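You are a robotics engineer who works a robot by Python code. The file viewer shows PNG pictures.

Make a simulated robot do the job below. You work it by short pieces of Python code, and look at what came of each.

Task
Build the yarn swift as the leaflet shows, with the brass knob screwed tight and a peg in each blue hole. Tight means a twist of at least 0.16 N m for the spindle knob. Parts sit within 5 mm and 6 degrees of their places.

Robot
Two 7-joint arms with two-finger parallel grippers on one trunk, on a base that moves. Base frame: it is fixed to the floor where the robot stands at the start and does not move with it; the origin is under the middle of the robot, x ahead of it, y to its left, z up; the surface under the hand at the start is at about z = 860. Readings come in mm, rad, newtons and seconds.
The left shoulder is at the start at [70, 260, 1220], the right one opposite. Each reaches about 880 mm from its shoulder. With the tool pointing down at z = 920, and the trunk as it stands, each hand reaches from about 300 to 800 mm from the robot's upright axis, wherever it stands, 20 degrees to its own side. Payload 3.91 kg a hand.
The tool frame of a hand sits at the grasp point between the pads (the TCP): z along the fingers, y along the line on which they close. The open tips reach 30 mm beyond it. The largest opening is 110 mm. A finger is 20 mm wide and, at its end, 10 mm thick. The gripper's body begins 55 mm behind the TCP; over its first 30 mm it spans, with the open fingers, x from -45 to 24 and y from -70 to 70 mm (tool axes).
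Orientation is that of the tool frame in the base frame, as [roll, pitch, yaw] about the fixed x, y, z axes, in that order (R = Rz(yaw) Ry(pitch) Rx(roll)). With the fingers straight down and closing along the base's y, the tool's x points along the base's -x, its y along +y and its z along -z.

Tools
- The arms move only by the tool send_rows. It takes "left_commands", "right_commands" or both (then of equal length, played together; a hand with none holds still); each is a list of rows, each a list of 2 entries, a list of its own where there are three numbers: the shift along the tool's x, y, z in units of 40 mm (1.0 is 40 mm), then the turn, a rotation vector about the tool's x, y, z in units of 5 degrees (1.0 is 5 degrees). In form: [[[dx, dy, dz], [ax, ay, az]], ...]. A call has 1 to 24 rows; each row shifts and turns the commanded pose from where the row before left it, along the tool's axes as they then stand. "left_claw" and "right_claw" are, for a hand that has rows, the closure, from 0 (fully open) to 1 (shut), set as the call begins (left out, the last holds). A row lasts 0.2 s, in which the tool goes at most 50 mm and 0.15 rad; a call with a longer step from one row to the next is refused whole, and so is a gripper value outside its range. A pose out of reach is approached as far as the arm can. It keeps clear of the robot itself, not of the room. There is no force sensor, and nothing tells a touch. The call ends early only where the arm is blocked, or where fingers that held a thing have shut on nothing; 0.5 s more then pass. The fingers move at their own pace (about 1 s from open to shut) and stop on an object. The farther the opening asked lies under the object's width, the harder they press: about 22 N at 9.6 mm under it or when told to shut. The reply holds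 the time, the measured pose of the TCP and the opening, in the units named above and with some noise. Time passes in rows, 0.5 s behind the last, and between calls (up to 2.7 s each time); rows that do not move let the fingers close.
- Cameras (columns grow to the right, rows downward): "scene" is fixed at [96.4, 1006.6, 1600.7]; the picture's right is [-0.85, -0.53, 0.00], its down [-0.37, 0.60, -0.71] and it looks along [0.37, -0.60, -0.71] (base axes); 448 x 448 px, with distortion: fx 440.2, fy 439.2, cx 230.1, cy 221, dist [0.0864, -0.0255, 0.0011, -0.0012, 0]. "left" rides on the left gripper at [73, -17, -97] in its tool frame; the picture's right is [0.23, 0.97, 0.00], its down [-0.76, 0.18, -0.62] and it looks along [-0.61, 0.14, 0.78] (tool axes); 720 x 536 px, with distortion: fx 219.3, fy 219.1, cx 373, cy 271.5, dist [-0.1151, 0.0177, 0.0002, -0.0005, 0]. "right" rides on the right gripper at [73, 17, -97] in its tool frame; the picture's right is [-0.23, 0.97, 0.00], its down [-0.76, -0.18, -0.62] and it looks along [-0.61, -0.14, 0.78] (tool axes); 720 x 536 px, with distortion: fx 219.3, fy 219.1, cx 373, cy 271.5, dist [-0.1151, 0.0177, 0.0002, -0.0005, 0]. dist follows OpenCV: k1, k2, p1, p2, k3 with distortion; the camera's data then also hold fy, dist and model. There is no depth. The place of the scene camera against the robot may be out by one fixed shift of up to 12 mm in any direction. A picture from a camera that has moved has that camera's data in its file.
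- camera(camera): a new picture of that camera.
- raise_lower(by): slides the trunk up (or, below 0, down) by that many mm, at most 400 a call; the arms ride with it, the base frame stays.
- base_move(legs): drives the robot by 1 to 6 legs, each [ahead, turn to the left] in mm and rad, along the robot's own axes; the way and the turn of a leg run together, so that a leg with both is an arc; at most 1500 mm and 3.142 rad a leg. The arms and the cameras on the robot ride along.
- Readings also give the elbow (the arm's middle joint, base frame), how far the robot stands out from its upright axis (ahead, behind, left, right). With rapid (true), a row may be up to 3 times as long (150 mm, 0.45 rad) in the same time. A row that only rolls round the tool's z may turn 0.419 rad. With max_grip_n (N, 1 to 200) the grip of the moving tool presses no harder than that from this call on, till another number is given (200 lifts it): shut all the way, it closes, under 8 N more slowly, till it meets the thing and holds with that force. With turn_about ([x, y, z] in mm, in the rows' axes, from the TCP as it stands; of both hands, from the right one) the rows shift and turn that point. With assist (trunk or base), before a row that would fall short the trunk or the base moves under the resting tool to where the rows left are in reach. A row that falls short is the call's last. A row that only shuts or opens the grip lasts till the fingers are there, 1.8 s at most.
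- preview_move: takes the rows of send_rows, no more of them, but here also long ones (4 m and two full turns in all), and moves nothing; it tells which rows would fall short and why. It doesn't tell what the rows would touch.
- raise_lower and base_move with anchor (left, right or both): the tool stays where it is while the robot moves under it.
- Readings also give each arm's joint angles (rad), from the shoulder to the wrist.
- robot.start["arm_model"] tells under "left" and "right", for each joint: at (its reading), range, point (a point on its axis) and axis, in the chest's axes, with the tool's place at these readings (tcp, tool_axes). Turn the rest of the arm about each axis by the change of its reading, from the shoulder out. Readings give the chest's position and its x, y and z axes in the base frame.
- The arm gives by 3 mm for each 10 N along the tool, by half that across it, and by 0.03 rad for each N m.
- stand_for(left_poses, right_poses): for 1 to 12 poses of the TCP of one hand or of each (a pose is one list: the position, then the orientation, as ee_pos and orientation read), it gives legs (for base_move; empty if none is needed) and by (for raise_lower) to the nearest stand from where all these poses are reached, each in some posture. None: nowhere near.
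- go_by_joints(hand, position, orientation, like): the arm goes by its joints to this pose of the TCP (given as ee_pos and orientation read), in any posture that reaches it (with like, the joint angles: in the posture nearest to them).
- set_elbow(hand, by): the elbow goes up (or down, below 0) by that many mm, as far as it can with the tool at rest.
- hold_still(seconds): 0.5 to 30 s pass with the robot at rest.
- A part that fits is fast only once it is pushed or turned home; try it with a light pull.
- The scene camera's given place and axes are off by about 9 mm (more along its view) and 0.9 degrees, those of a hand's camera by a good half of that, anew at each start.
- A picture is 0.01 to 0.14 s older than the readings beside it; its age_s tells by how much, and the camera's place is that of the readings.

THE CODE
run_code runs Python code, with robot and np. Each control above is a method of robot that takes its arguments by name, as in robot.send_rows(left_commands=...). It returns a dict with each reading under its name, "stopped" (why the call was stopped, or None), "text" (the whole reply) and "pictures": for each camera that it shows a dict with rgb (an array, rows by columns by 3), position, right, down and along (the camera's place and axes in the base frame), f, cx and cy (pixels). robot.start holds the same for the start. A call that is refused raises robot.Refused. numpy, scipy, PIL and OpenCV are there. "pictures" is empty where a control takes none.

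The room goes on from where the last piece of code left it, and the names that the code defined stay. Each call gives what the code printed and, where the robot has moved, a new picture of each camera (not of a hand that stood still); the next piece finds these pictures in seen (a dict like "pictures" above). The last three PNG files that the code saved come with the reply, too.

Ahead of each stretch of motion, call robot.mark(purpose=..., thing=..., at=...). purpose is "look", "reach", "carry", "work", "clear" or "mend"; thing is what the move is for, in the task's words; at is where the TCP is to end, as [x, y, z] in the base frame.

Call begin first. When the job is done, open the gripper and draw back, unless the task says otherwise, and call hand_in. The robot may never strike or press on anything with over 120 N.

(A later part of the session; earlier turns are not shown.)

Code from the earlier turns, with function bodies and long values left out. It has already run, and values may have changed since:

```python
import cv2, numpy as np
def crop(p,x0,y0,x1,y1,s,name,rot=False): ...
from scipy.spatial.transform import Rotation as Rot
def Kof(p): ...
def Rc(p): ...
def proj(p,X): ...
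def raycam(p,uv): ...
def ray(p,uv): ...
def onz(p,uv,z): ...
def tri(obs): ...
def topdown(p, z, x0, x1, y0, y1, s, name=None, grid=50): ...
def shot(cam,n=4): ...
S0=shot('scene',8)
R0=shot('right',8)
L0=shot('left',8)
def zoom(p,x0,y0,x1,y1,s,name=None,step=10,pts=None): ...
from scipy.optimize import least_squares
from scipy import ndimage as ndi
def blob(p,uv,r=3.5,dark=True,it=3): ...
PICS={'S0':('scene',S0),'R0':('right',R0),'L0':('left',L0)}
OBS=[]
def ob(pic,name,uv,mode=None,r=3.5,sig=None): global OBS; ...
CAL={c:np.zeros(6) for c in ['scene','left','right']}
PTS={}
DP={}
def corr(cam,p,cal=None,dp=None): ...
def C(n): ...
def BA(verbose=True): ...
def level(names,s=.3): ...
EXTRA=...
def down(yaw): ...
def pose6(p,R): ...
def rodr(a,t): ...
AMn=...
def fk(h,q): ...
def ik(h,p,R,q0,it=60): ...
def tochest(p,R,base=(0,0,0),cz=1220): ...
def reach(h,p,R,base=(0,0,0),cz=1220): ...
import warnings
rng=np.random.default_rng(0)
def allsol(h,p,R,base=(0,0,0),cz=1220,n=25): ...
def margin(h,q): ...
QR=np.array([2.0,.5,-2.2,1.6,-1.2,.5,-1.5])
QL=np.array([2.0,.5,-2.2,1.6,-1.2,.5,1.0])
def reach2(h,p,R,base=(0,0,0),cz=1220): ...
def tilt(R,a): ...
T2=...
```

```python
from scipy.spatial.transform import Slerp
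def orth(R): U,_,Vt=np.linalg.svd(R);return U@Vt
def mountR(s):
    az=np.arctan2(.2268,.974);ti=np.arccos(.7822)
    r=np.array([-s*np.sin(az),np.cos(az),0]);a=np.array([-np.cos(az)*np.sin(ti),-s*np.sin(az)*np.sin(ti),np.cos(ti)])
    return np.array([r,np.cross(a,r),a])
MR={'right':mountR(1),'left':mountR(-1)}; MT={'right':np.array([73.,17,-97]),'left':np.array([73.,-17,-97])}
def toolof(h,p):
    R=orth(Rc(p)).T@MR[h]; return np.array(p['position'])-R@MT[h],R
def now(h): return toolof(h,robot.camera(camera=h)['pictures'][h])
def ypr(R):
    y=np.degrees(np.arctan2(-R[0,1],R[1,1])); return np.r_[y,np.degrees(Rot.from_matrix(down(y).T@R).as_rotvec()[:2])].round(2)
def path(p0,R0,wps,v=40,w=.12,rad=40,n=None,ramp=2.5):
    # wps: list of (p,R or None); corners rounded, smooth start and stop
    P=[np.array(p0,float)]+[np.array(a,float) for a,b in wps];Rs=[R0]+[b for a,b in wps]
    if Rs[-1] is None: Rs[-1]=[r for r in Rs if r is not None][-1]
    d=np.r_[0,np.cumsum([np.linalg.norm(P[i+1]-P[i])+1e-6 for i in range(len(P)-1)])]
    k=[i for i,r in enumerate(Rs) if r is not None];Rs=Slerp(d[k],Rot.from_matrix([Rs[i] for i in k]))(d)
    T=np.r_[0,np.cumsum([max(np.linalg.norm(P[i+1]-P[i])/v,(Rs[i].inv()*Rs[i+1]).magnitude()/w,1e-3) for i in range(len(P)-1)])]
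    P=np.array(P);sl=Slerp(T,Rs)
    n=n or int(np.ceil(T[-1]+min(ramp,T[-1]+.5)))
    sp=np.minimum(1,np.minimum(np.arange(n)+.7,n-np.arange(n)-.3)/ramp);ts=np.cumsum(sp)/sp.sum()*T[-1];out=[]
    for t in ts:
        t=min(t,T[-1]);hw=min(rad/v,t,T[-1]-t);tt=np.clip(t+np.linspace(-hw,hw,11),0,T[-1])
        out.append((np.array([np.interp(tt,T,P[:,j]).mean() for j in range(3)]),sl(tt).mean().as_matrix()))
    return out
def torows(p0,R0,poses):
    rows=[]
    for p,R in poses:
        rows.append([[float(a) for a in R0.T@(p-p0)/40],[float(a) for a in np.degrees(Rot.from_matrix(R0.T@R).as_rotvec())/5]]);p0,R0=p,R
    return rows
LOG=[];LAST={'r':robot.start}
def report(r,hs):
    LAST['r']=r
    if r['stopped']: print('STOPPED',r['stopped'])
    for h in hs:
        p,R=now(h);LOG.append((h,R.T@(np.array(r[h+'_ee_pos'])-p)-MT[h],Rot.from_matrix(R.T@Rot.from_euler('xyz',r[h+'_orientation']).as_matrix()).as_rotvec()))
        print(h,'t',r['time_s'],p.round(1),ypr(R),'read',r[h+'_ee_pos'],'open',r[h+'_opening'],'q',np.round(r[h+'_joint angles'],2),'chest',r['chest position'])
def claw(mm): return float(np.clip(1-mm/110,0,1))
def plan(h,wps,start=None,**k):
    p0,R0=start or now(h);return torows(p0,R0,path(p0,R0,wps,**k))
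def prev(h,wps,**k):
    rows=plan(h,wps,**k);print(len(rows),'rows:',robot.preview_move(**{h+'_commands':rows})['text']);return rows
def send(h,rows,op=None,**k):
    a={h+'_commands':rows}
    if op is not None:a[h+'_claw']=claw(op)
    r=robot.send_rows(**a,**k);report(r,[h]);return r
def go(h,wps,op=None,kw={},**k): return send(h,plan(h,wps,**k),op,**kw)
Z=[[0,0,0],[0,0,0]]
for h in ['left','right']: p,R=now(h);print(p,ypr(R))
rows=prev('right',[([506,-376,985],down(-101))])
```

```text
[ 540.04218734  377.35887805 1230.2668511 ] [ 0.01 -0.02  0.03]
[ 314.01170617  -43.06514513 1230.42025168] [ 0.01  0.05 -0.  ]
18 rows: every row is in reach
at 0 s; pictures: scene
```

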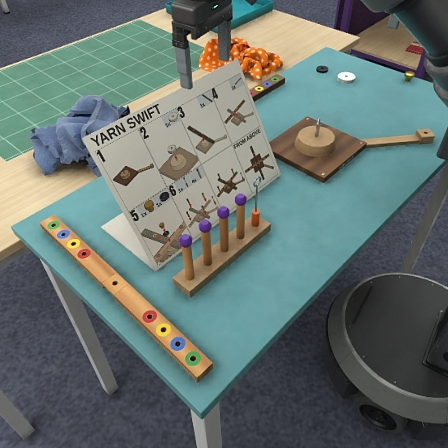

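```python
robot.mark(purpose='reach',thing='white washer',at=[506,-376,893])
r=go('right',[([506,-376,965],down(-101))],op=85)
print(r['text'])
def snap(name,cam,n=6):
    PICS[name]=(cam,shot(cam,n));PICS[name][1].pop('_all');return C(name)
snap('R1','right');snap('S1','scene');
```

```text
right t 4.2 [ 506.  -376.4  963.1] [-100.63    0.35   -0.13] read [506.1, -375.2, 962.2] open 84.9 q [ 1.96  0.81 -2.2   1.82 -1.19  0.18 -2.  ] chest [0.4, -0.5, 1220.1]
time_s: 4.2
left_ee_pos: [537.8, 376.2, 1230.7]
left_orientation: [-3.141, 0.001, -3.14]
left_opening: 109.8
left_joint angles: [2.478, 0.525, -2.395, 1.421, -1.459, 0.777, 2.182]
left_elbow: [294.2, 430.3, 1472.2]
right_ee_pos: [506.1, -375.2, 962.2]
right_orientation: [-3.138, 0.002, 1.384]
right_opening: 84.9
right_joint angles: [1.962, 0.81, -2.196, 1.819, -1.187, 0.18, -1.995]
right_elbow: [335.7, -516.5, 1310.8]
right joints allow a turn about the tool's z of: [5.061, -1.047]
trunk travel left (down, up): [-730.0, 210.0]
robot x, y, heading: [-1.7, -3.0, 0.0]
stands out: [592.0, 284.0, 516.0, 599.0]
chest position: [0.4, -0.5, 1220.1]
chest axes: [[1.0, 0.0, -0.0001], [0.0, 1.0, 0.0], [0.0001, 0.0, 1.0]]
at 4 s; pictures: scene, right
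```

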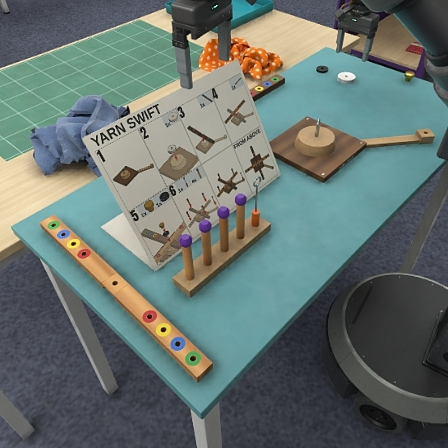

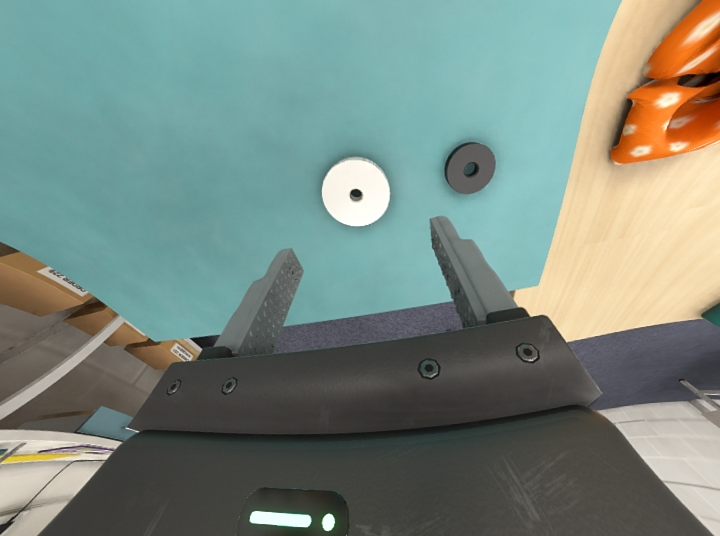

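```python
print(now('right')[0], {k:v for k,v in PICS['R1'][1].items() if k!='rgb'}, r['pictures'].keys())
def fingerpts(h,p,op,zs=(30,)):
    t,R=toolof(h,p)
    return np.array([t+R@[x,s*(op/2+d),z] for z in zs for s in (-1,1) for x in (10,-10) for d in (0,10)])
zoom(PICS['R1'][1],250,130,510,310,5,'a.png',pts=proj(C('R1'),fingerpts('right',PICS['R1'][1],85)))
zoom(PICS['S1'][1],300,0,448,100,8,'b.png',pts=proj(C('S1'),fingerpts('right',PICS['R1'][1],85)))
zoom(PICS['S1'][1],150,0,260,100,8,'c.png',pts=proj(C('S1'),fingerpts('left',L0,110)))
print(proj(PICS['R1'][1],fingerpts('right',PICS['R1'][1],85)))
```

```text
[ 506.00509732 -376.4202712   963.07255666] {'position': array([ 536.8, -307.7, 1059.8]), 'right': array([ 0.9154, -0.4026, -0.0054]), 'down': array([-0.3109, -0.7153,  0.6258]), 'along': array([-0.2558, -0.5712, -0.7799]), 'f': 219.3, 'cx': 373.0, 'cy': 271.5, 'fy': 219.1, 'dist': array([-0.1151,  0.0177,  0.0002, -0.0005,  0.    ]), 'model': 'radial', 'age_s': 0.032} dict_keys([])
[[308.1866806  241.00226396]
 [294.81735741 244.01760478]
 [319.09617849 264.16064338]
 [306.50915007 266.6640226 ]
 [435.88479347 214.24641926]
 [451.84541439 211.16362837]
 [437.6966145  241.27951215]
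 [452.43784916 238.52562851]]
at 4 s; pictures: a.png, b.png, c.png
```

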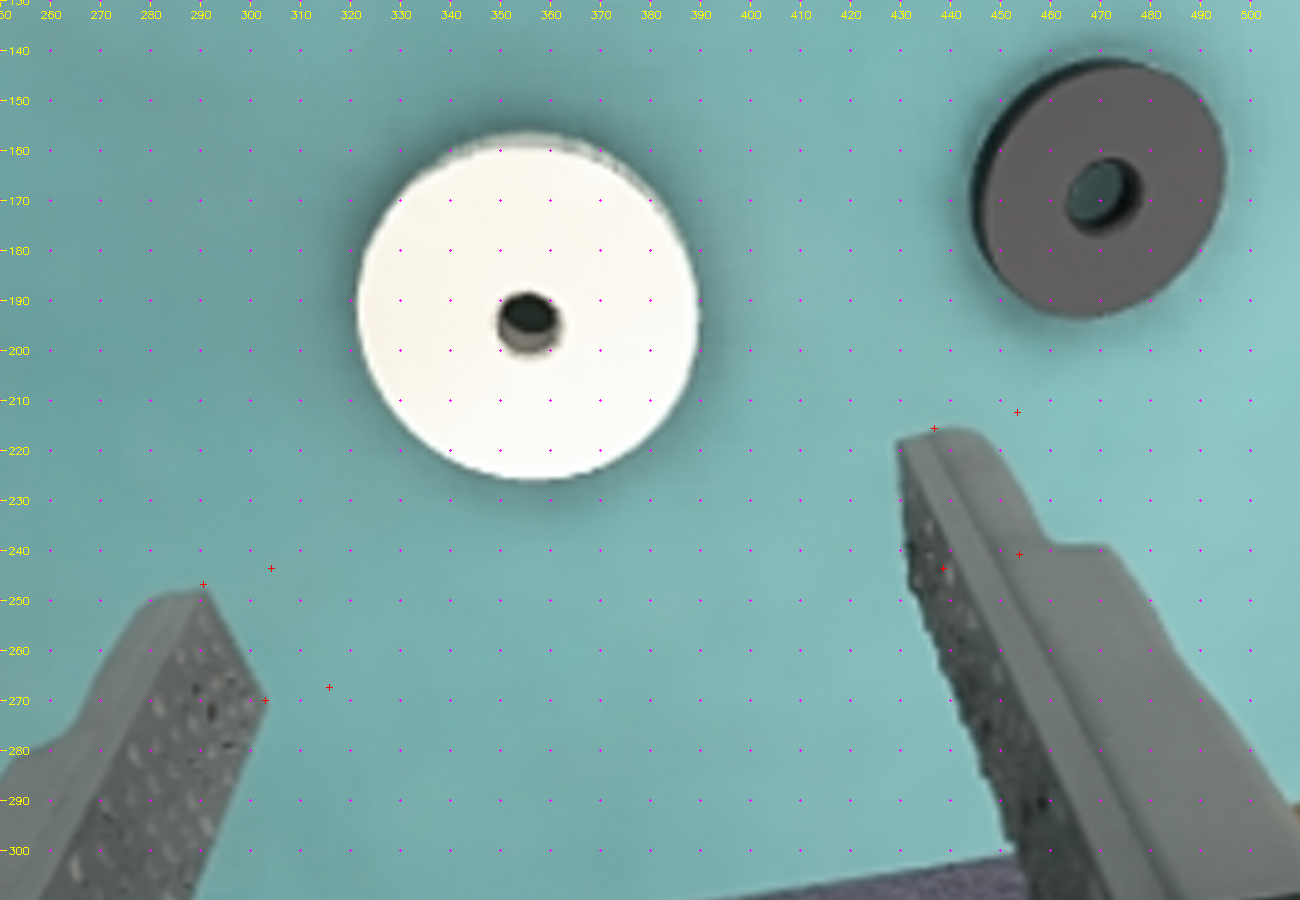

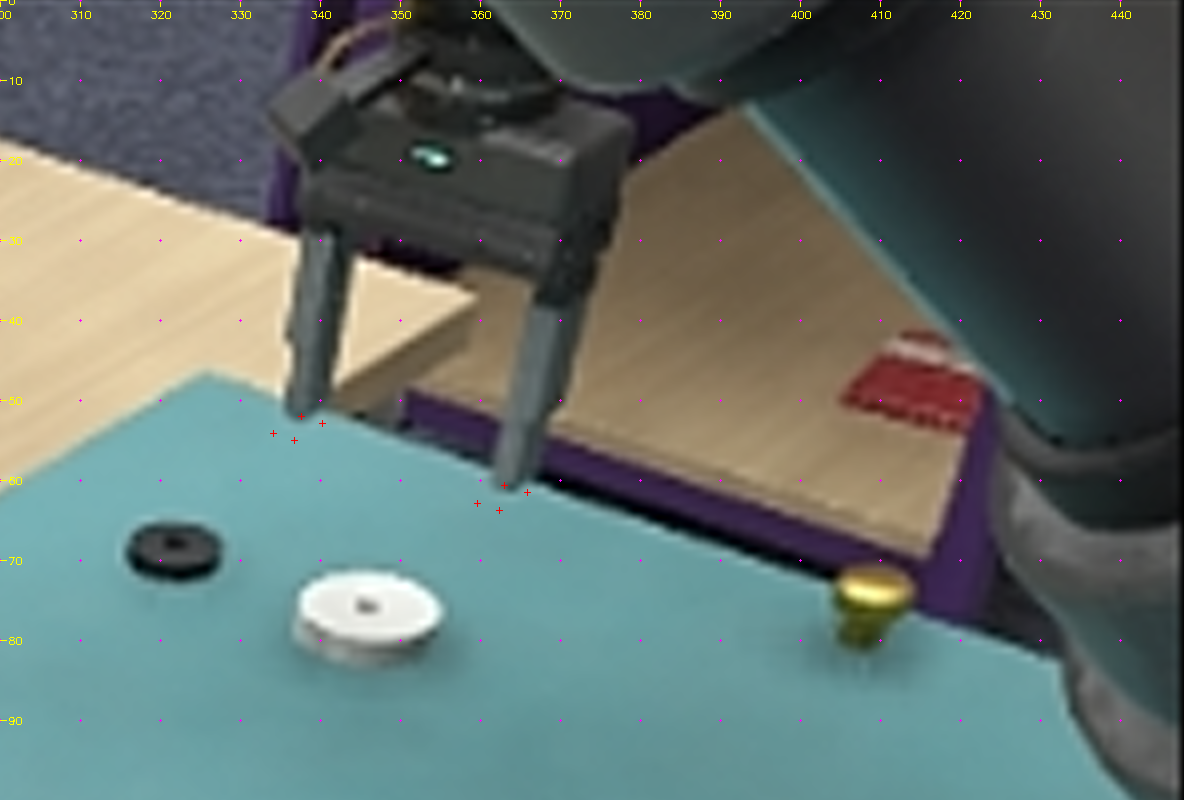

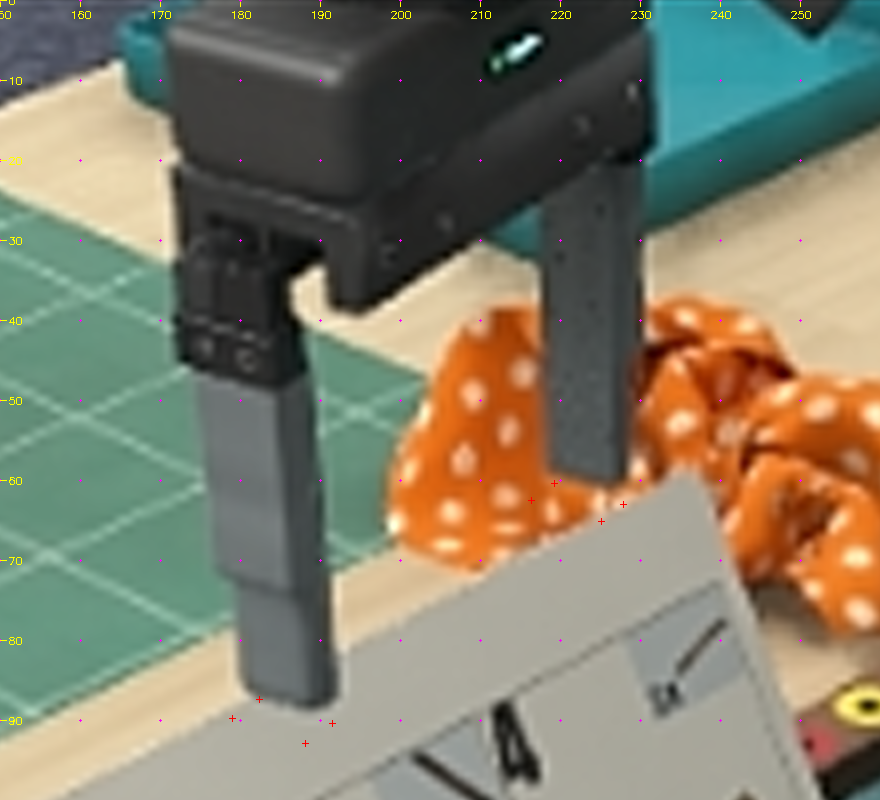

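```python
def circfit(p,c,r,w=3,ang=(0,360),nrm=None,it=3,mask=None,ch=None,sign=0):
    c=np.array(c,float);n=np.array([0,0,1.]) if nrm is None else np.array(nrm,float)
    e1=np.cross([0,1,0],n);e1/=np.linalg.norm(e1);e2=np.cross(n,e1)
    im=p['rgb'].astype(float)
    angs=ang if isinstance(ang,list) else [ang]
    th=np.radians(np.concatenate([np.arange(a,b,4.) for a,b in angs]))
    for k in range(it):
        E=[];UV=[]
        for t in th:
            d=np.cos(t)*e1+np.sin(t)*e2;s=np.linspace(-w,w,41);uv=proj(p,c+np.outer(r+s,d))
            pr=np.stack([ndi.map_coordinates(im[...,j],[uv[:,1],uv[:,0]],order=1) for j in range(3)],1)
            px=np.linalg.norm(uv[-1]-uv[0])/40
            g=ndi.gaussian_filter1d(pr,max(1,.6/px),axis=0,order=1,mode='nearest')
            g=np.linalg.norm(g,axis=1) if ch is None else g@np.array(ch,float)
            i=int(np.argmax(g))
            if i in(0,40):continue
            o=(g[i-1]-g[i+1])/(2*(g[i-1]-2*g[i]+g[i+1]));ss=s[i]+o*(s[1]-s[0]);E.append([(r+ss)*np.cos(t),(r+ss)*np.sin(t)])
        E=np.array(E);f=least_squares(lambda x:np.linalg.norm(E-x[:2],axis=1)-x[2],[0,0,r],loss='cauchy',f_scale=.25)
        UV=proj(p,c+np.outer(E[:,0],e1)+np.outer(E[:,1],e2))
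        c=c+f.x[0]*e1+f.x[1]*e2;r=f.x[2]
    return dict(c=c,r=r,uv=proj(p,c)[0],rms=np.median(np.abs(f.fun)),pts=UV)
def cob(pic,name,c,r,sig=.15,**k):
    f=circfit(C(pic),c,r,**k);print(pic,name,f['c'].round(2),'r %.2f rms %.2f'%(f['r'],f['rms']),f['uv'].round(1));ob(pic,name,f['uv'],sig=sig);return f
f1=cob('R1','ww',onz(C('R1'),(355.8,194.6),872),29)
f2=cob('R1','bw',onz(C('R1'),(471,169.3),870),22,w=1.5,ang=(-120,70))
# tool-fixed observations: (pic, hand, toolpic, opening, sx, sy, dy, uv, sig)
TOBS=[('R0','right','R0',110,1,-1,0,(273.8,251.7),.6),('R0','right','R0',110,-1,-1,0,(286.8,274),.6),('R0','right','R0',110,1,1,0,(451.3,213.7),.6),('R0','right','R0',110,-1,1,0,(451.7,241.5),1.),
('R1','right','R1',85,1,-1,0,(291.3,247.5),.6),('R1','right','R1',85,-1,-1,0,(303.7,270.5),.6),('R1','right','R1',85,1,1,0,(429,218),.6),
('L0','left','L0',110,1,-1,0,(290,209.5),.6),('L0','left','L0',110,-1,-1,0,(290.5,235),1.),('L0','left','L0',110,1,1,0,(451.5,244.3),.6),('L0','left','L0',110,-1,1,0,(442,265.5),.6),
('S1','left','L0',110,-1,-1,0,(218.5,59),1.),('S1','left','L0',110,1,-1,0,(227,61),1.),('S1','left','L0',110,0,1,4,(186,86.8),1.),
('S1','right','R1',85,0,1,4,(337.8,51.3),1.),('S1','right','R1',85,0,-1,4,(363.8,60.5),1.)]
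FING=np.array([30.,10,0])
def BA(verbose=True,pn_sig=(.4,.001)):
    names=sorted({o[1] for o in OBS if sum(oo[1]==o[1] for oo in OBS)>=2})
    for n in names:
        if n not in PTS: PTS[n]=tri([(C(o[0]),o[2]) for o in OBS if o[1]==n])[0]
    cams=list(CAL); idx={n:i for i,n in enumerate(names)}
    per={}
    for pn in PICS:
        os_=[o for o in OBS if o[0]==pn and o[1] in idx]
        if os_: per[pn]=(np.array([idx[o[1]] for o in os_]),np.array([o[2] for o in os_]),np.array([o[3] for o in os_]),[o[1] for o in os_])
    hp=[pn for pn in per if PICS[pn][0]!='scene'];N=len(names);o1=21+3*N
    x0=np.concatenate([CAL[c] for c in cams]+[FING]+[PTS[n] for n in names]+[DP.get(pn,np.zeros(6)) for pn in hp])
    tl={(t[1],t[2]):toolof(t[1],PICS[t[2]][1]) for t in TOBS}
    def res(x):
        cal={c:x[6*i:6*i+6] for i,c in enumerate(cams)};F=x[18:21];X=x[21:o1].reshape(-1,3);dp=dict(zip(hp,x[o1:].reshape(-1,6)));r=[];cc={}
        for pn,h,tp,op,sx,sy,dy,uv,sg in TOBS:
            t,R=tl[h,tp];cam,p=PICS[pn]
            if pn not in cc: cc[pn]=corr(cam,p,cal[cam])
            r.append((proj(cc[pn],t+R@[sx*F[1],sy*(op/2+F[2]+dy),F[0]])[0]-uv)/sg)
        for pn,(ii,uv,sg,_) in per.items():
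            cam,p=PICS[pn]; r.append(((proj(corr(cam,p,cal[cam],dp.get(pn)),X[ii])-uv)/sg[:,None]).ravel())
        r.append(cal['scene']/np.array([9,9,14,.01,.01,.01]));r.append((F-[30,10,0])/[1.5,1,.5])
        for c in ['left','right']: r.append(cal[c]/np.array([4,4,7,.006,.006,.006]))
        r.append((x[o1:].reshape(-1,6)/np.repeat(pn_sig,3)).ravel())
        D={n:X[i] for n,i in idx.items()}
        for f in EXTRA: r.append(np.atleast_1d(f(D,cal)))
        return np.concatenate(r)
    sc=[1,1,1,.002,.002,.002]
    s=least_squares(res,x0,x_scale=np.concatenate([sc]*3+[np.ones(3+3*N)]+[sc]*len(hp)),loss='soft_l1',f_scale=2,max_nfev=12,ftol=1e-4)
    for i,c in enumerate(cams): CAL[c]=s.x[6*i:6*i+6]
    FING[:]=s.x[18:21]
    for n,i in idx.items(): PTS[n]=s.x[21+3*i:24+3*i]
    for pn,d in zip(hp,s.x[o1:].reshape(-1,6)): DP[pn]=d
    sd=np.sqrt(np.diag(np.linalg.inv(s.jac.T@s.jac)))
    for i,c in enumerate(cams): print(c,CAL[c][:3].round(2),np.degrees(CAL[c][3:]).round(2),'sd',sd[6*i:6*i+3].round(2),np.degrees(sd[6*i+3:6*i+6]).round(2))
    print('rms',np.sqrt(np.mean(s.fun**2)).round(2),'FING',FING.round(2),'tool res',s.fun[:2*len(TOBS)].round(1))
    print('dp',{pn:DP[pn][:3].round(1).tolist() for pn in hp[-8:]})
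    for pn,(ii,uv,sg,nn) in per.items():
        e=proj(C(pn),s.x[21:o1].reshape(-1,3)[ii])-uv
        for a,b,c in zip(nn,e,sg):
            if np.linalg.norm(b)/c>3: print('  out',pn,a,b.round(1))
    if verbose:
        for n,i in idx.items():
            if verbose is True or n in verbose: print(n,PTS[n].round(1),sd[21+3*i:24+3*i].round(1))
ob('S0','tc4',(326,46.3));ob('R1','tc4',(540,286.5),sig=1)
BA()
```

```text
R1 ww [ 497.11 -361.25  872.  ] r 28.80 rms 0.10 [355.4 195.1]
R1 bw [ 592.16 -378.74  870.  ] r 20.42 rms 0.06 [470.5 169.4]
scene [10.35 -2.19  5.4 ] [-0.79 -0.49  0.12] sd [2.3  2.11 4.1 ] [0.09 0.12 0.13]
left [  0.65   3.39 -10.4 ] [-0.17 -0.46 -0.24] sd [0.61 1.06 1.79] [0.16 0.11 0.09]
right [ 3.77 -2.96  5.25] [ 0.07 -0.07  0.11] sd [1.37 1.1  1.76] [0.13 0.12 0.09]
rms 1.84 FING [27.75  9.83  1.64] tool res [10.7 -0.6 10.7 -0.2  9.7  0.7  5.6  0.8 10.  -0.1  9.4  0.4 11.7  0.4  6.1  0.6  2.7  0.3  2.6 -0.9  0.2 -1.2 -1.6  1.9 -1.5  2.5 -1.1  2.1 -0.6  1.4 -0.7
  1. ]
dp {'R0': [-1.1, 0.3, -0.1], 'L0': [-0.4, 0.3, -0.0], 'R1': [-0.9, -0.1, -0.0]}
  out S0 dB1 [0.  0.8]
bw [ 591.6 -376.1  876.9] [1.6 1.7 3.2]
dB1 [ 700.3 -181.7  882.5] [1.4 2.  1.8]
dG1 [ 692.3 -221.3  882.4] [1.4 2.1 1.8]
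dR1 [ 715.  -102.   882.4] [1.4 1.7 1.8]
dY1 [ 707.3 -141.8  882.3] [1.4 1.9 1.8]
gh [ 192.2 -157.6  886.4] [1.3 2.  2.3]
gtop [414.7 388.3 924.8] [1.1 1.  1.9]
knobtop [ 328.3 -461.1  889.7] [1.6 6.  4.5]
lB1 [384.7 715.6 882.4] [1.5 1.8 1.7]
lC [571.3 675.1 882.2] [1.4 1.7 1.8]
lG1 [345.4 724.  882.5] [1.6 1.8 1.7]
lR1 [463.3 698.7 882.2] [1.4 1.7 1.8]
lY1 [423.9 707.  882.5] [1.4 1.7 1.7]
leafBL [529.7 601.2 867.2] [1.5 1.6 2. ]
leafBR [455.4 186.9 867.9] [1.1 1.1 2.1]
leafTR [ 606.5  155.8 1125. ] [2.4 3.4 3.5]
leafm2 [561.3 381.9 990. ] [1.1 1.  1.9]
leafm3 [543.1 281.6 989. ] [1.  0.9 1.9]
p1 [ 423.6  439.3 1003.1] [1.1 1.  1.7]
p2 [ 432.6  489.1 1003. ] [1.1 1.1 1.7]
p3 [ 442.2  538.3 1003. ] [1.2 1.3 1.7]
p4 [ 451.7  587.8 1003. ] [1.2 1.4 1.7]
rackNE [434.5 359.4 884. ] [1.2 1.  1.8]
rackNW [480.4 605.8 883.9] [1.4 1.6 1.8]
rackSE [385.2 368.2 883.9] [1.2 1.  1.8]
rackSW [432.  614.3 884. ] [1.4 1.6 1.8]
sNE [501.5 -68.8 879.8] [1.  1.7 1.9]
sSE [325.5 -35.  879.8] [1.1 1.6 1.9]
sSW [359.  141.6 879.8] [1.1 1.2 1.9]
spbot [429.8  37.1 906.1] [0.9 1.4 2. ]
sptop [429.   35.4 959.6] [0.8 1.4 1.8]
tc1 [285.4 786.1 859.2] [1.9 2.1 1.7]
tc4 [ 653.1 -545.2  871.7] [4.4 9.3 6.3]
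ww [ 501.  -358.5  881.9] [1.2 1.4 2.8]
at 4 s; pictures: none, as the robot has not moved
```

```python
import scipy.optimize, types
def least_squares(fun,x0,x_scale=None,**k):
    if x_scale is None: return scipy.optimize.least_squares(fun,x0,**k)
    x=np.array(x0,float)
    for it in range(3):
        f=fun(x);J=np.stack([(fun(x+np.eye(1,len(x),i)[0]*x_scale[i]*1e-3)-f)/(x_scale[i]*1e-3) for i in range(len(x))],1)
        dx=np.zeros(len(x));w=np.ones(len(f))
        for j in range(8):
            dx=-np.linalg.lstsq(J*w[:,None]*x_scale,f*w,rcond=None)[0]*x_scale;e=f+J@dx;w=(1+(e/2.5)**2)**-.35
        x+=dx
        if np.abs(dx/x_scale).max()<.3:break
    return types.SimpleNamespace(x=x,fun=fun(x),jac=J*w[:,None])
EXTRA.append(level(['tc1','tc4'],1))
BA()
```

```text
scene [ 6.05 -0.5  14.26] [-0.8  -0.36  0.08] sd [1.82 1.69 2.95] [0.08 0.1  0.12]
left [ 2.23  2.36 -4.49] [-0.04 -0.53 -0.21] sd [0.35 0.86 1.28] [0.15 0.09 0.08]
right [ 7.84 -3.67  9.95] [ 0.16 -0.16  0.13] sd [0.29 0.86 1.23] [0.11 0.09 0.08]
rms 0.57 FING [28.62  9.46  0.47] tool res [-0.  -0.2  0.4 -0.2 -0.3  0.1  0.2  0.3 -0.4  0.1 -0.4  0.1  0.5  0.   0.6  0.7 -0.3  0.3  0.9 -0.4 -1.3 -0.8 -0.6 -0.  -0.7  0.5  0.3 -0.3  0.6  0.2  0.1
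 -0.3]
dp {'R0': [0.1, -0.1, 0.1], 'L0': [-0.0, 0.1, -0.1], 'R1': [0.0, -0.0, 0.0]}
  out S0 dB1 [0.  0.8]
bw [ 596.6 -381.7  868.1] [0.9 1.2 2.7]
dB1 [ 698.7 -175.   880.8] [1.1 1.1 1.5]
dG1 [ 690.8 -214.4  880.7] [1.1 1.2 1.5]
dR1 [713.5 -96.  880.7] [1.2 1.  1.5]
dY1 [ 705.7 -135.5  880.7] [1.1 1.  1.5]
gh [ 195.1 -150.9  886. ] [0.8 1.  2.1]
gtop [416.2 390.6 923. ] [0.9 0.8 1.7]
knobtop [ 329.6 -451.1  889.3] [1.4 5.2 4.3]
lB1 [386.8 715.  880.8] [1.2 1.4 1.5]
lC [571.6 674.7 880.6] [1.2 1.3 1.5]
lG1 [347.8 723.4 880.9] [1.3 1.4 1.5]
lR1 [464.6 698.1 880.6] [1.2 1.4 1.5]
lY1 [425.6 706.4 880.8] [1.2 1.4 1.5]
leafBL [530.3 601.6 865.7] [1.3 1.4 1.8]
leafBR [456.3 190.8 866.6] [0.9 0.8 1.9]
leafTR [ 606.4  160.4 1121.5] [2.2 3.2 3.2]
leafm2 [561.7 384.2 987.4] [1.  0.8 1.7]
leafm3 [543.6 284.7 986.4] [0.9 0.7 1.7]
p1 [ 425.3  441.3 1000.5] [0.9 0.8 1.4]
p2 [ 434.3  490.6 1000.4] [0.9 0.9 1.4]
p3 [ 443.8  539.4 1000.5] [1.  1.  1.4]
p4 [ 453.3  588.3 1000.4] [1.  1.2 1.4]
rackNE [435.7 361.9 882.5] [1.  0.9 1.6]
rackNW [481.5 606.1 882.4] [1.3 1.3 1.6]
rackSE [386.8 370.6 882.4] [1.  0.9 1.5]
rackSW [433.4 614.7 882.5] [1.2 1.3 1.5]
sNE [501.7 -62.7 878.6] [0.9 1.  1.6]
sSE [327.3 -29.3 878.6] [0.9 0.9 1.6]
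sSW [360.7 145.8 878.6] [0.9 0.8 1.6]
spbot [430.8  42.3 904.6] [0.8 0.9 1.8]
sptop [430.2  40.5 957.6] [0.7 0.8 1.6]
tc1 [288.4 784.9 858.2] [1.5 1.7 1.5]
tc4 [ 662.7 -560.4  858.4] [1.9 3.4 2.1]
ww [ 503.8 -363.4  873.7] [0.6 0.8 2.4]
at 4 s; pictures: none, as the robot has not moved
```

```python
robot.mark(purpose='reach',thing='white washer',at=[503.8,-363.4,892.5])
r=go('right',[([503.8,-363.4,925],down(-101)),([503.8,-363.4,892.5],down(-101))],op=74,v=22,rad=15)
snap('R2','right')
f=cob('R2','ww',PTS['ww'],28,ang=[(20,150),(200,320)],w=2)
t,R=now('right');print(R.T@(f['c']-t))
zoom(PICS['R2'][1],250,130,510,310,5,'a.png',pts=f['pts']);
```

```text
right t 5.6 [ 504.  -362.6  893.2] [-101.34   -0.24    0.24] read [504.3, -363.2, 893.8] open 74.0 q [ 1.8   0.78 -2.2   1.79 -1.08  0.06 -1.97] chest [0.6, -0.5, 1220.1]
R2 ww [ 503.03 -363.4   873.71] r 27.21 rms 1.14 [359.2 256.2]
[-1.03664614 -0.8454269  19.50863375]
at 6 s; pictures: scene, right, a.png
```

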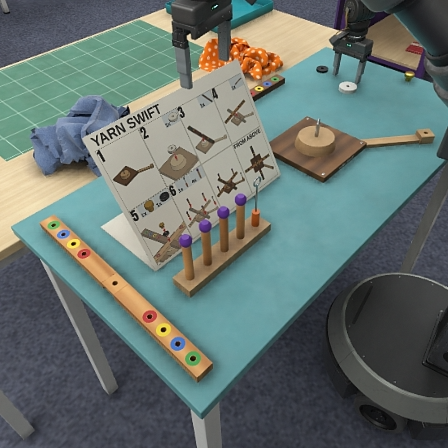

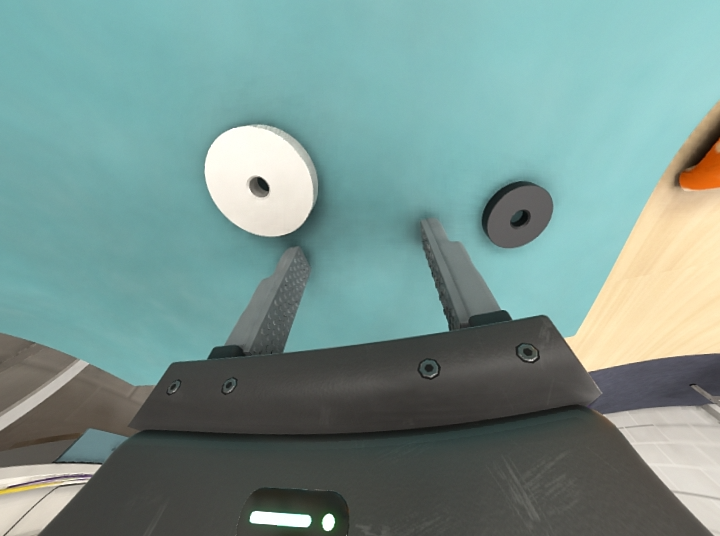

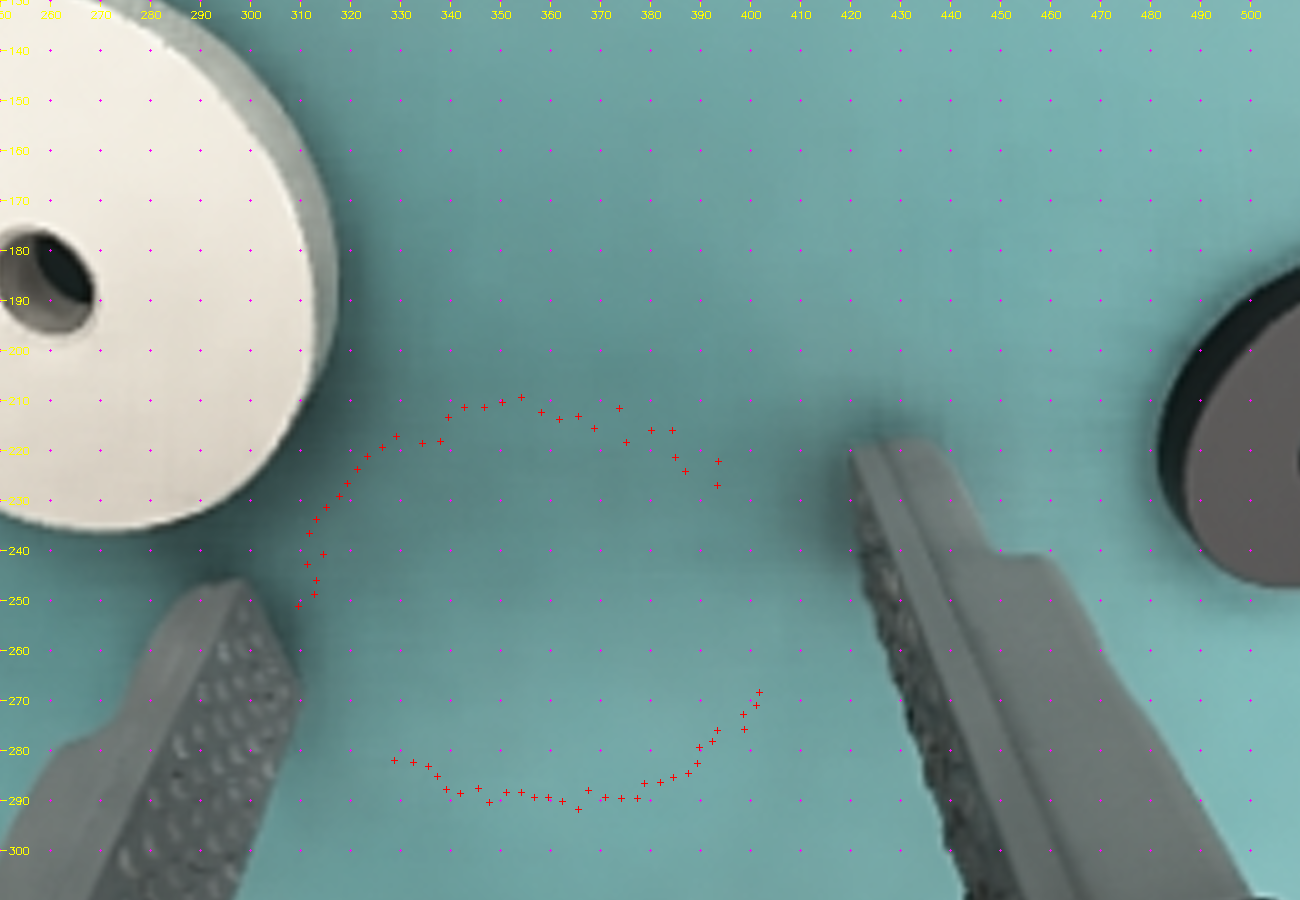

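```python
OBS=[o for o in OBS if not(o[0]=='R2' and o[1]=='ww')]
snap('S2','scene')
f=cob('R2','ww2',onz(C('R2'),(259,186.5),873),28,ang=[(120,300)],w=2)
f2=cob('R2','ww2',onz(C('R2'),(259,186.5),873),5.2,w=1.2)
f3=cob('R2','bw',PTS['bw'],20.5,w=1.5,ang=(-120,70))
f4=cob('R2','bw',f3['c'],6.2,w=1.2)
t,R=now('right');print(R.T@(f['c']-t))
zoom(PICS['R2'][1],190,110,570,290,3.5,'a.png',pts=np.r_[f['pts'],f3['pts'],f4['pts'][::3]]);
zoom(PICS['S2'][1],300,10,448,110,8,'b.png');
ob('R2','bw',f3['uv'],sig=.2)
print(np.abs(robot.camera(camera='right')['pictures']['right']['rgb'][120:240,200:320].astype(int)-seen['right']['rgb'][120:240,200:320]).mean())
```

```text
R2 ww2 [ 475.58 -305.49  873.  ] r 27.58 rms 0.03 [258.  187.7]
R2 ww2 [ 476.15 -305.4   873.  ] r 5.15 rms 0.06 [258.7 187. ]
R2 bw [ 597.08 -381.32  868.14] r 19.95 rms 0.06 [519.6 218.7]
R2 bw [ 597.27 -381.71  868.14] r 6.18 rms 0.07 [520.  219.1]
[ 50.3494168  -39.1438019   20.27071724]
23.37710648148148
at 6 s; pictures: a.png, b.png
```

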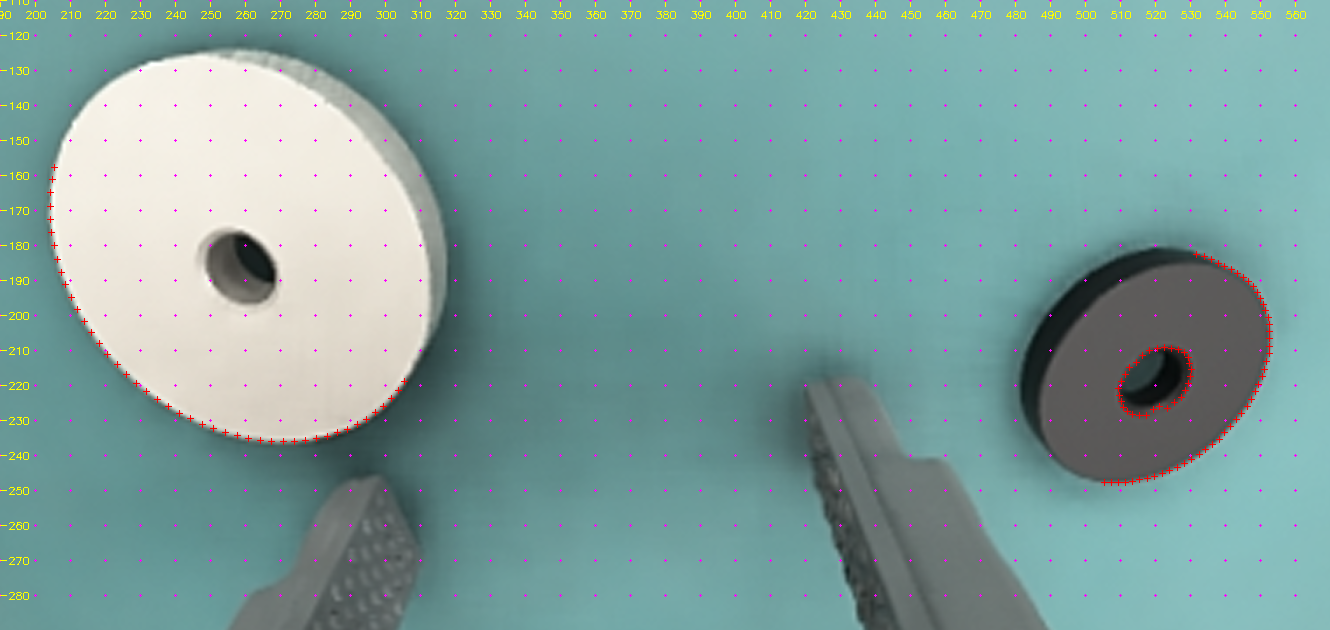

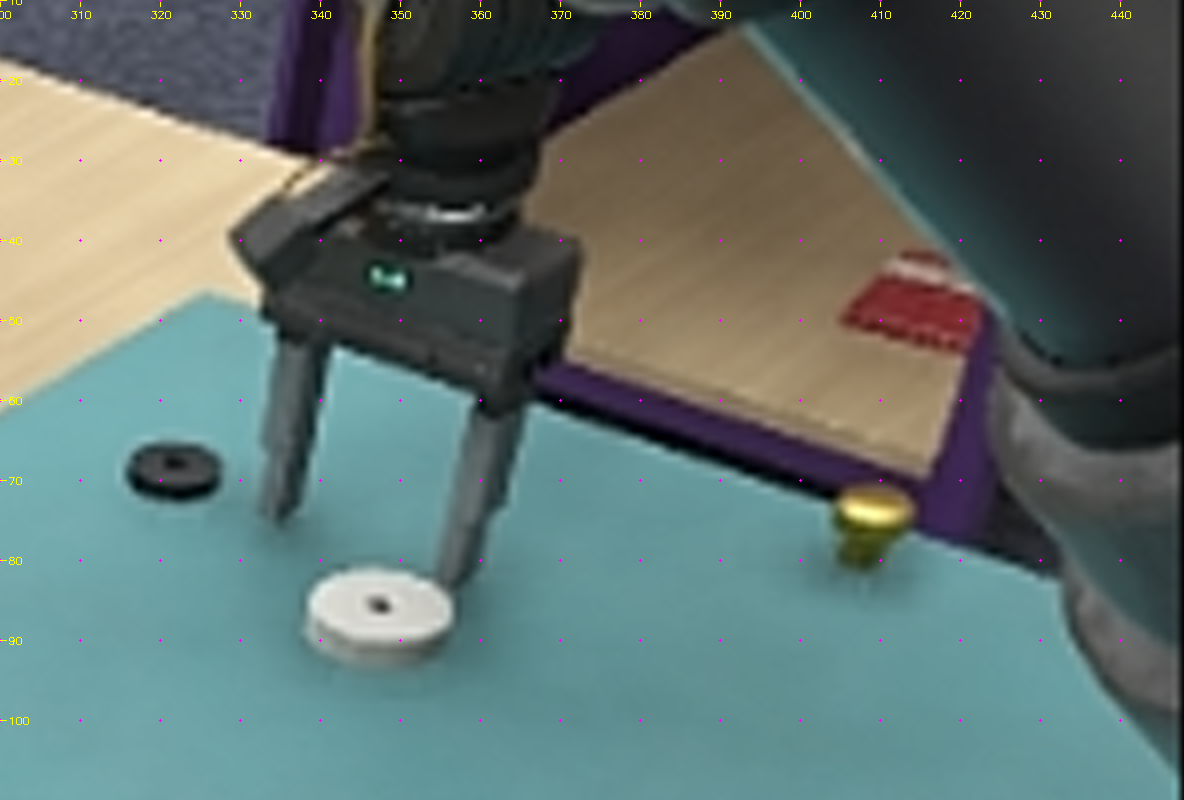

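```python
ob('R2','ww2',f['uv'],sig=.2);ob('S2','ww2',(347.4,85.5),sig=.3)
robot.mark(purpose='mend',thing='white washer',at=[475.7,-305.5,892])
r=go('right',[([482,-352,922],down(-101)),([475.7,-305.5,922],down(-101)),([475.7,-305.5,892],down(-101))],v=25,rad=20)
snap('R3','right')
f=cob('R3','ww2',[475.6,-305.5,873],27.6,ang=[(20,150),(200,320)],w=1.5)
t,R=now('right');print(R.T@(f['c']-t))
zoom(PICS['R3'][1],250,130,510,310,5,'a.png',pts=f['pts']);
```

```text
right t 7.5 [ 474.6 -307.2  892.2] [-101.22    0.11   -0.17] read [477.9, -305.0, 891.7] open 74.0 q [ 1.78  0.7  -2.16  1.94 -1.09 -0.01 -1.76] chest [0.6, -0.5, 1220.3]
R3 ww2 [ 474.17 -306.62  873.  ] r 27.91 rms 0.09 [359.  254.1]
[ 0.57597118 -0.50148296 19.24223531]
at 8 s; pictures: scene, right, a.png
```

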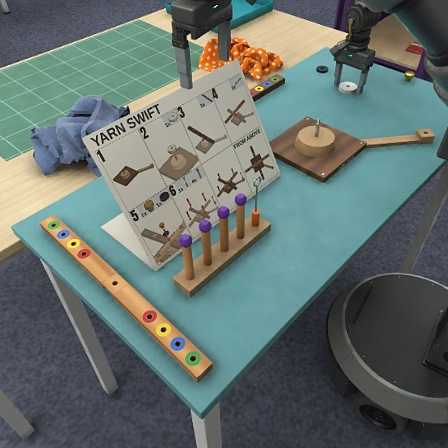

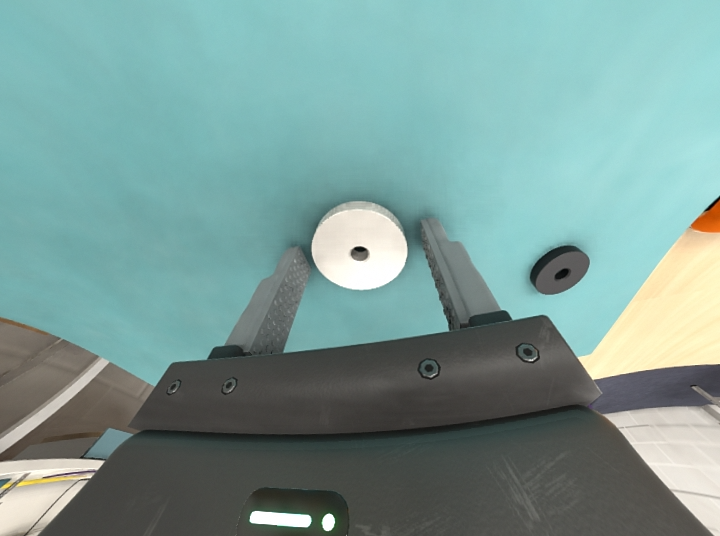

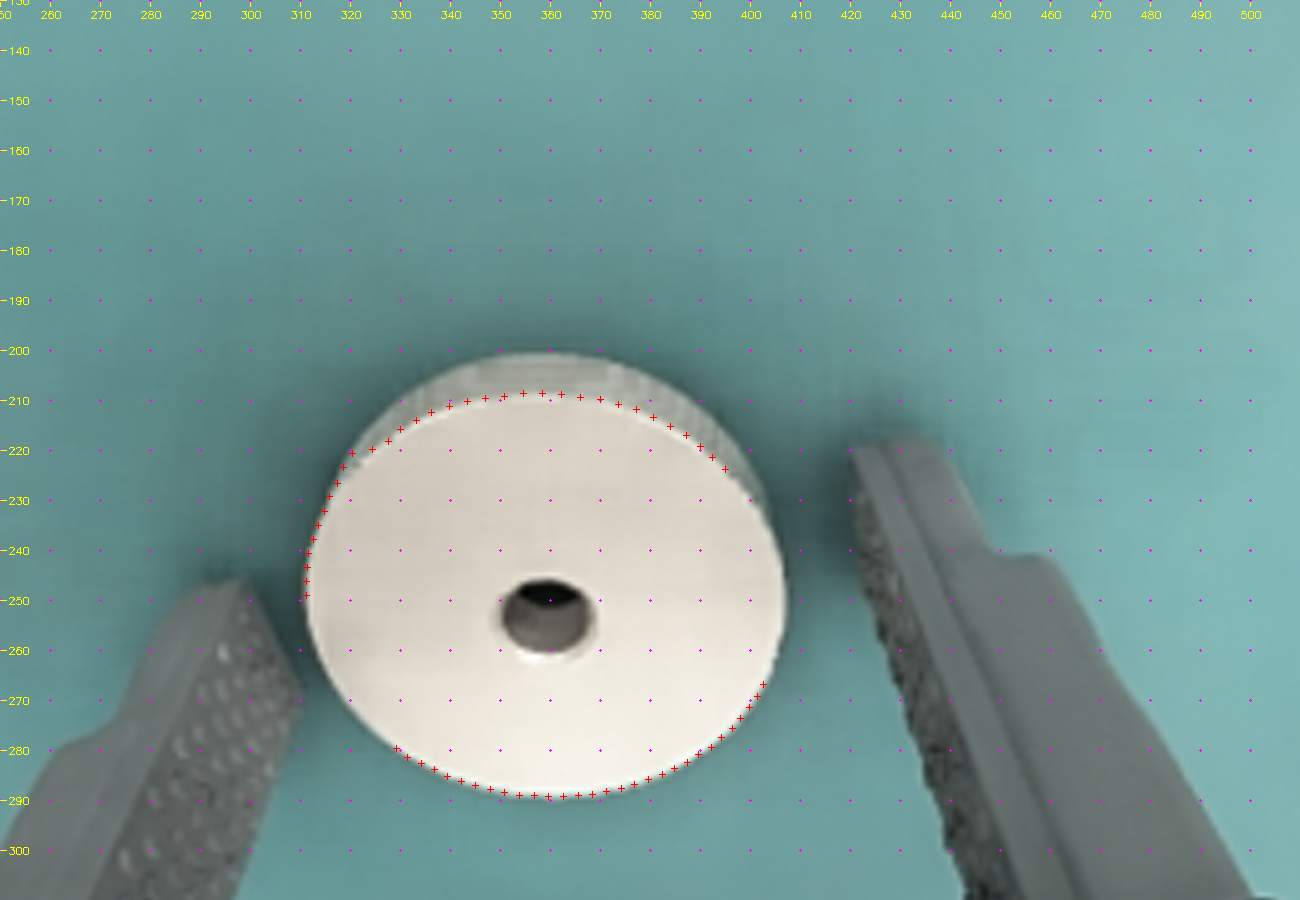

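```python
CMD={'left':(np.array([538.8,376.7,1230.5]),down(0)),'right':(np.array([313.9,-43.2,1229.4]),down(0))}
for pn,tg,nx,rd in [('R0',[506,-376,965],'R1',[506.1,-375.2,962.2]),('R1',[503.8,-363.4,892.5],'R2',[504.3,-363.2,893.8]),('R2',[475.7,-305.5,892],'R3',[477.9,-305.0,891.7])]:
    t,R=toolof('right',PICS[pn][1]);p0,R0_=CMD['right']
    CMD['right']=(p0+R0_@R.T@(np.array(tg)-t),R0_@R.T@down(-101))
    t2,R2_=toolof('right',PICS[nx][1]);print('cmd',CMD['right'][0].round(1),ypr(CMD['right'][1]),'cam',t2.round(1),ypr(R2_),rd)
def apply(h,rows):
    p,R=CMD[h]
    for d,a in rows: p=p+R@(np.array(d)*40.);R=R@Rot.from_rotvec(np.radians(np.array(a)*5.)).as_matrix()
    CMD[h]=(p,R)
def rd(h,r=None):
    r=r or LAST['r'];return np.array(r[h+'_ee_pos']),Rot.from_euler('xyz',r[h+'_orientation']).as_matrix()
def fkw(h,r=None):
    r=r or LAST['r'];p,R,_,_=fk(h,r[h+'_joint angles']);A=np.array(r['chest axes']).T;return A@p+r['chest position'],A@R
def report(r,hs):
    LAST['r']=r
    if r['stopped']: print('STOPPED',r['stopped'])
    for h in hs:
        print(h,'t',r['time_s'],'open',r[h+'_opening'],'q',np.round(r[h+'_joint angles'],3),'chest',r['chest position'])
        for n,(p,R) in dict(cmd=CMD[h],cam=now(h),read=rd(h),fk=fkw(h)).items(): print('   ',n,p.round(1),ypr(R))
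def plan(h,wps,start=None,**k):
    p0,R0=start or CMD[h];return torows(p0,R0,path(p0,R0,wps,**k))
def send(h,rows,op=None,**k):
    a={h+'_commands':rows}
    if op is not None:a[h+'_claw']=claw(op)
    r=robot.send_rows(**a,**k);apply(h,rows);report(r,[h]);return r
report(r,['right'])
robot.mark(purpose='reach',thing='white washer',at=[475.7,-305.5,892])
r=send('right',[Z],op=0)
```

```text
cmd [ 505.8 -376.   963.7] [-101.01    0.01    0.05] cam [ 506.  -376.4  963.1] [-100.63    0.35   -0.13] [506.1, -375.2, 962.2]
cmd [ 504.1 -362.8  893.1] [-101.38   -0.33    0.18] cam [ 504.  -362.6  893.2] [-101.34   -0.24    0.24] [504.3, -363.2, 893.8]
cmd [ 475.9 -305.6  891.8] [-101.05   -0.09   -0.06] cam [ 474.6 -307.2  892.2] [-101.22    0.11   -0.17] [477.9, -305.0, 891.7]
right t 7.5 open 74.0 q [ 1.778  0.703 -2.162  1.941 -1.093 -0.009 -1.758] chest [0.6, -0.5, 1220.3]
    cmd [ 475.9 -305.6  891.8] [-101.05   -0.09   -0.06]
    cam [ 474.6 -307.2  892.2] [-101.22    0.11   -0.17]
    read [ 477.9 -305.   891.7] [-101.16    0.15   -0.11]
    fk [ 475.7 -306.2  891. ] [-101.22    0.16   -0.12]
right t 8.6 open 55.0 q [ 1.778  0.703 -2.162  1.939 -1.093 -0.01  -1.759] chest [0.4, -0.5, 1220.4]
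    cmd [ 475.9 -305.6  891.8] [-101.05   -0.09   -0.06]
    cam [ 474.9 -306.9  892.3] [-101.2     0.05   -0.15]
    read [ 478.2 -304.8  891.7] [-101.16    0.15   -0.11]
    fk [ 476.4 -306.6  891.2] [-101.25    0.04   -0.15]
at 9 s; pictures: scene, right
```

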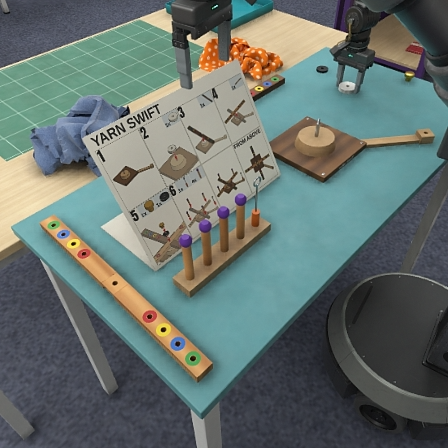

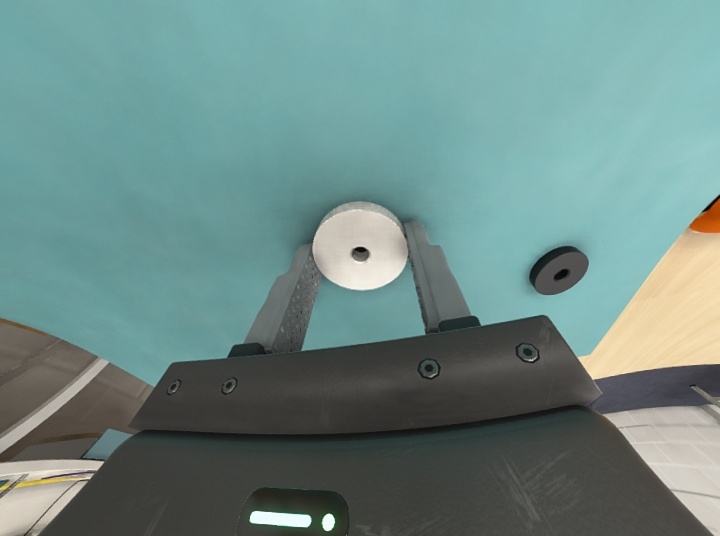

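```python
def setpos(pn,t):
    h,p=PICS[pn];t0,R=toolof(h,p);p['position']=p['position']+(np.array(t)-t0)
setpos('R0',[313.9,-43.2,1229.4]);setpos('L0',[538.8,376.7,1230.5]);setpos('R1',[505.9,-375.9,963.2]);setpos('R2',[504.1,-362.8,893.3]);setpos('R3',[476,-305.9,891.7])
def fused(h,wc=2): return (wc*CMD[h][0]+now(h)[0]+rd(h)[0]+fkw(h)[0])/(3+wc)
def snap(name,cam,n=6,wc=2):
    PICS[name]=(cam,shot(cam,n));PICS[name][1].pop('_all');DP.pop(name,None)
    if cam!='scene': setpos(name,fused(cam,wc))
    return C(name)
robot.mark(purpose='carry',thing='white washer',at=[430.5,41.5,937])
r=go('right',[([475,-300,945],None),([440,-90,1012],None),([424.5,10,1008],down(-101))],v=38,rad=50)
snap('R4','right');snap('S4','scene')
zoom(PICS['R4'][1],200,60,560,330,3.6,'a.png',pts=proj(C('R4'),[PTS[n] for n in ['sNE','sSE','sSW','sptop','spbot']]));
```

```text
right t 11.7 open 55.0 q [ 1.929 -0.037 -1.838  1.864 -1.201  0.265 -1.044] chest [0.5, -0.3, 1219.9]
    cmd [ 424.5   10.  1008. ] [-101.   -0.   -0.]
    cam [ 423.9   10.6 1006.9] [-101.29    0.01   -0.06]
    read [ 423.7   11.1 1006.6] [-101.16    0.15   -0.11]
    fk [ 423.8   10.9 1006.5] [-101.22    0.06   -0.09]
at 12 s; pictures: scene, right, a.png
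```

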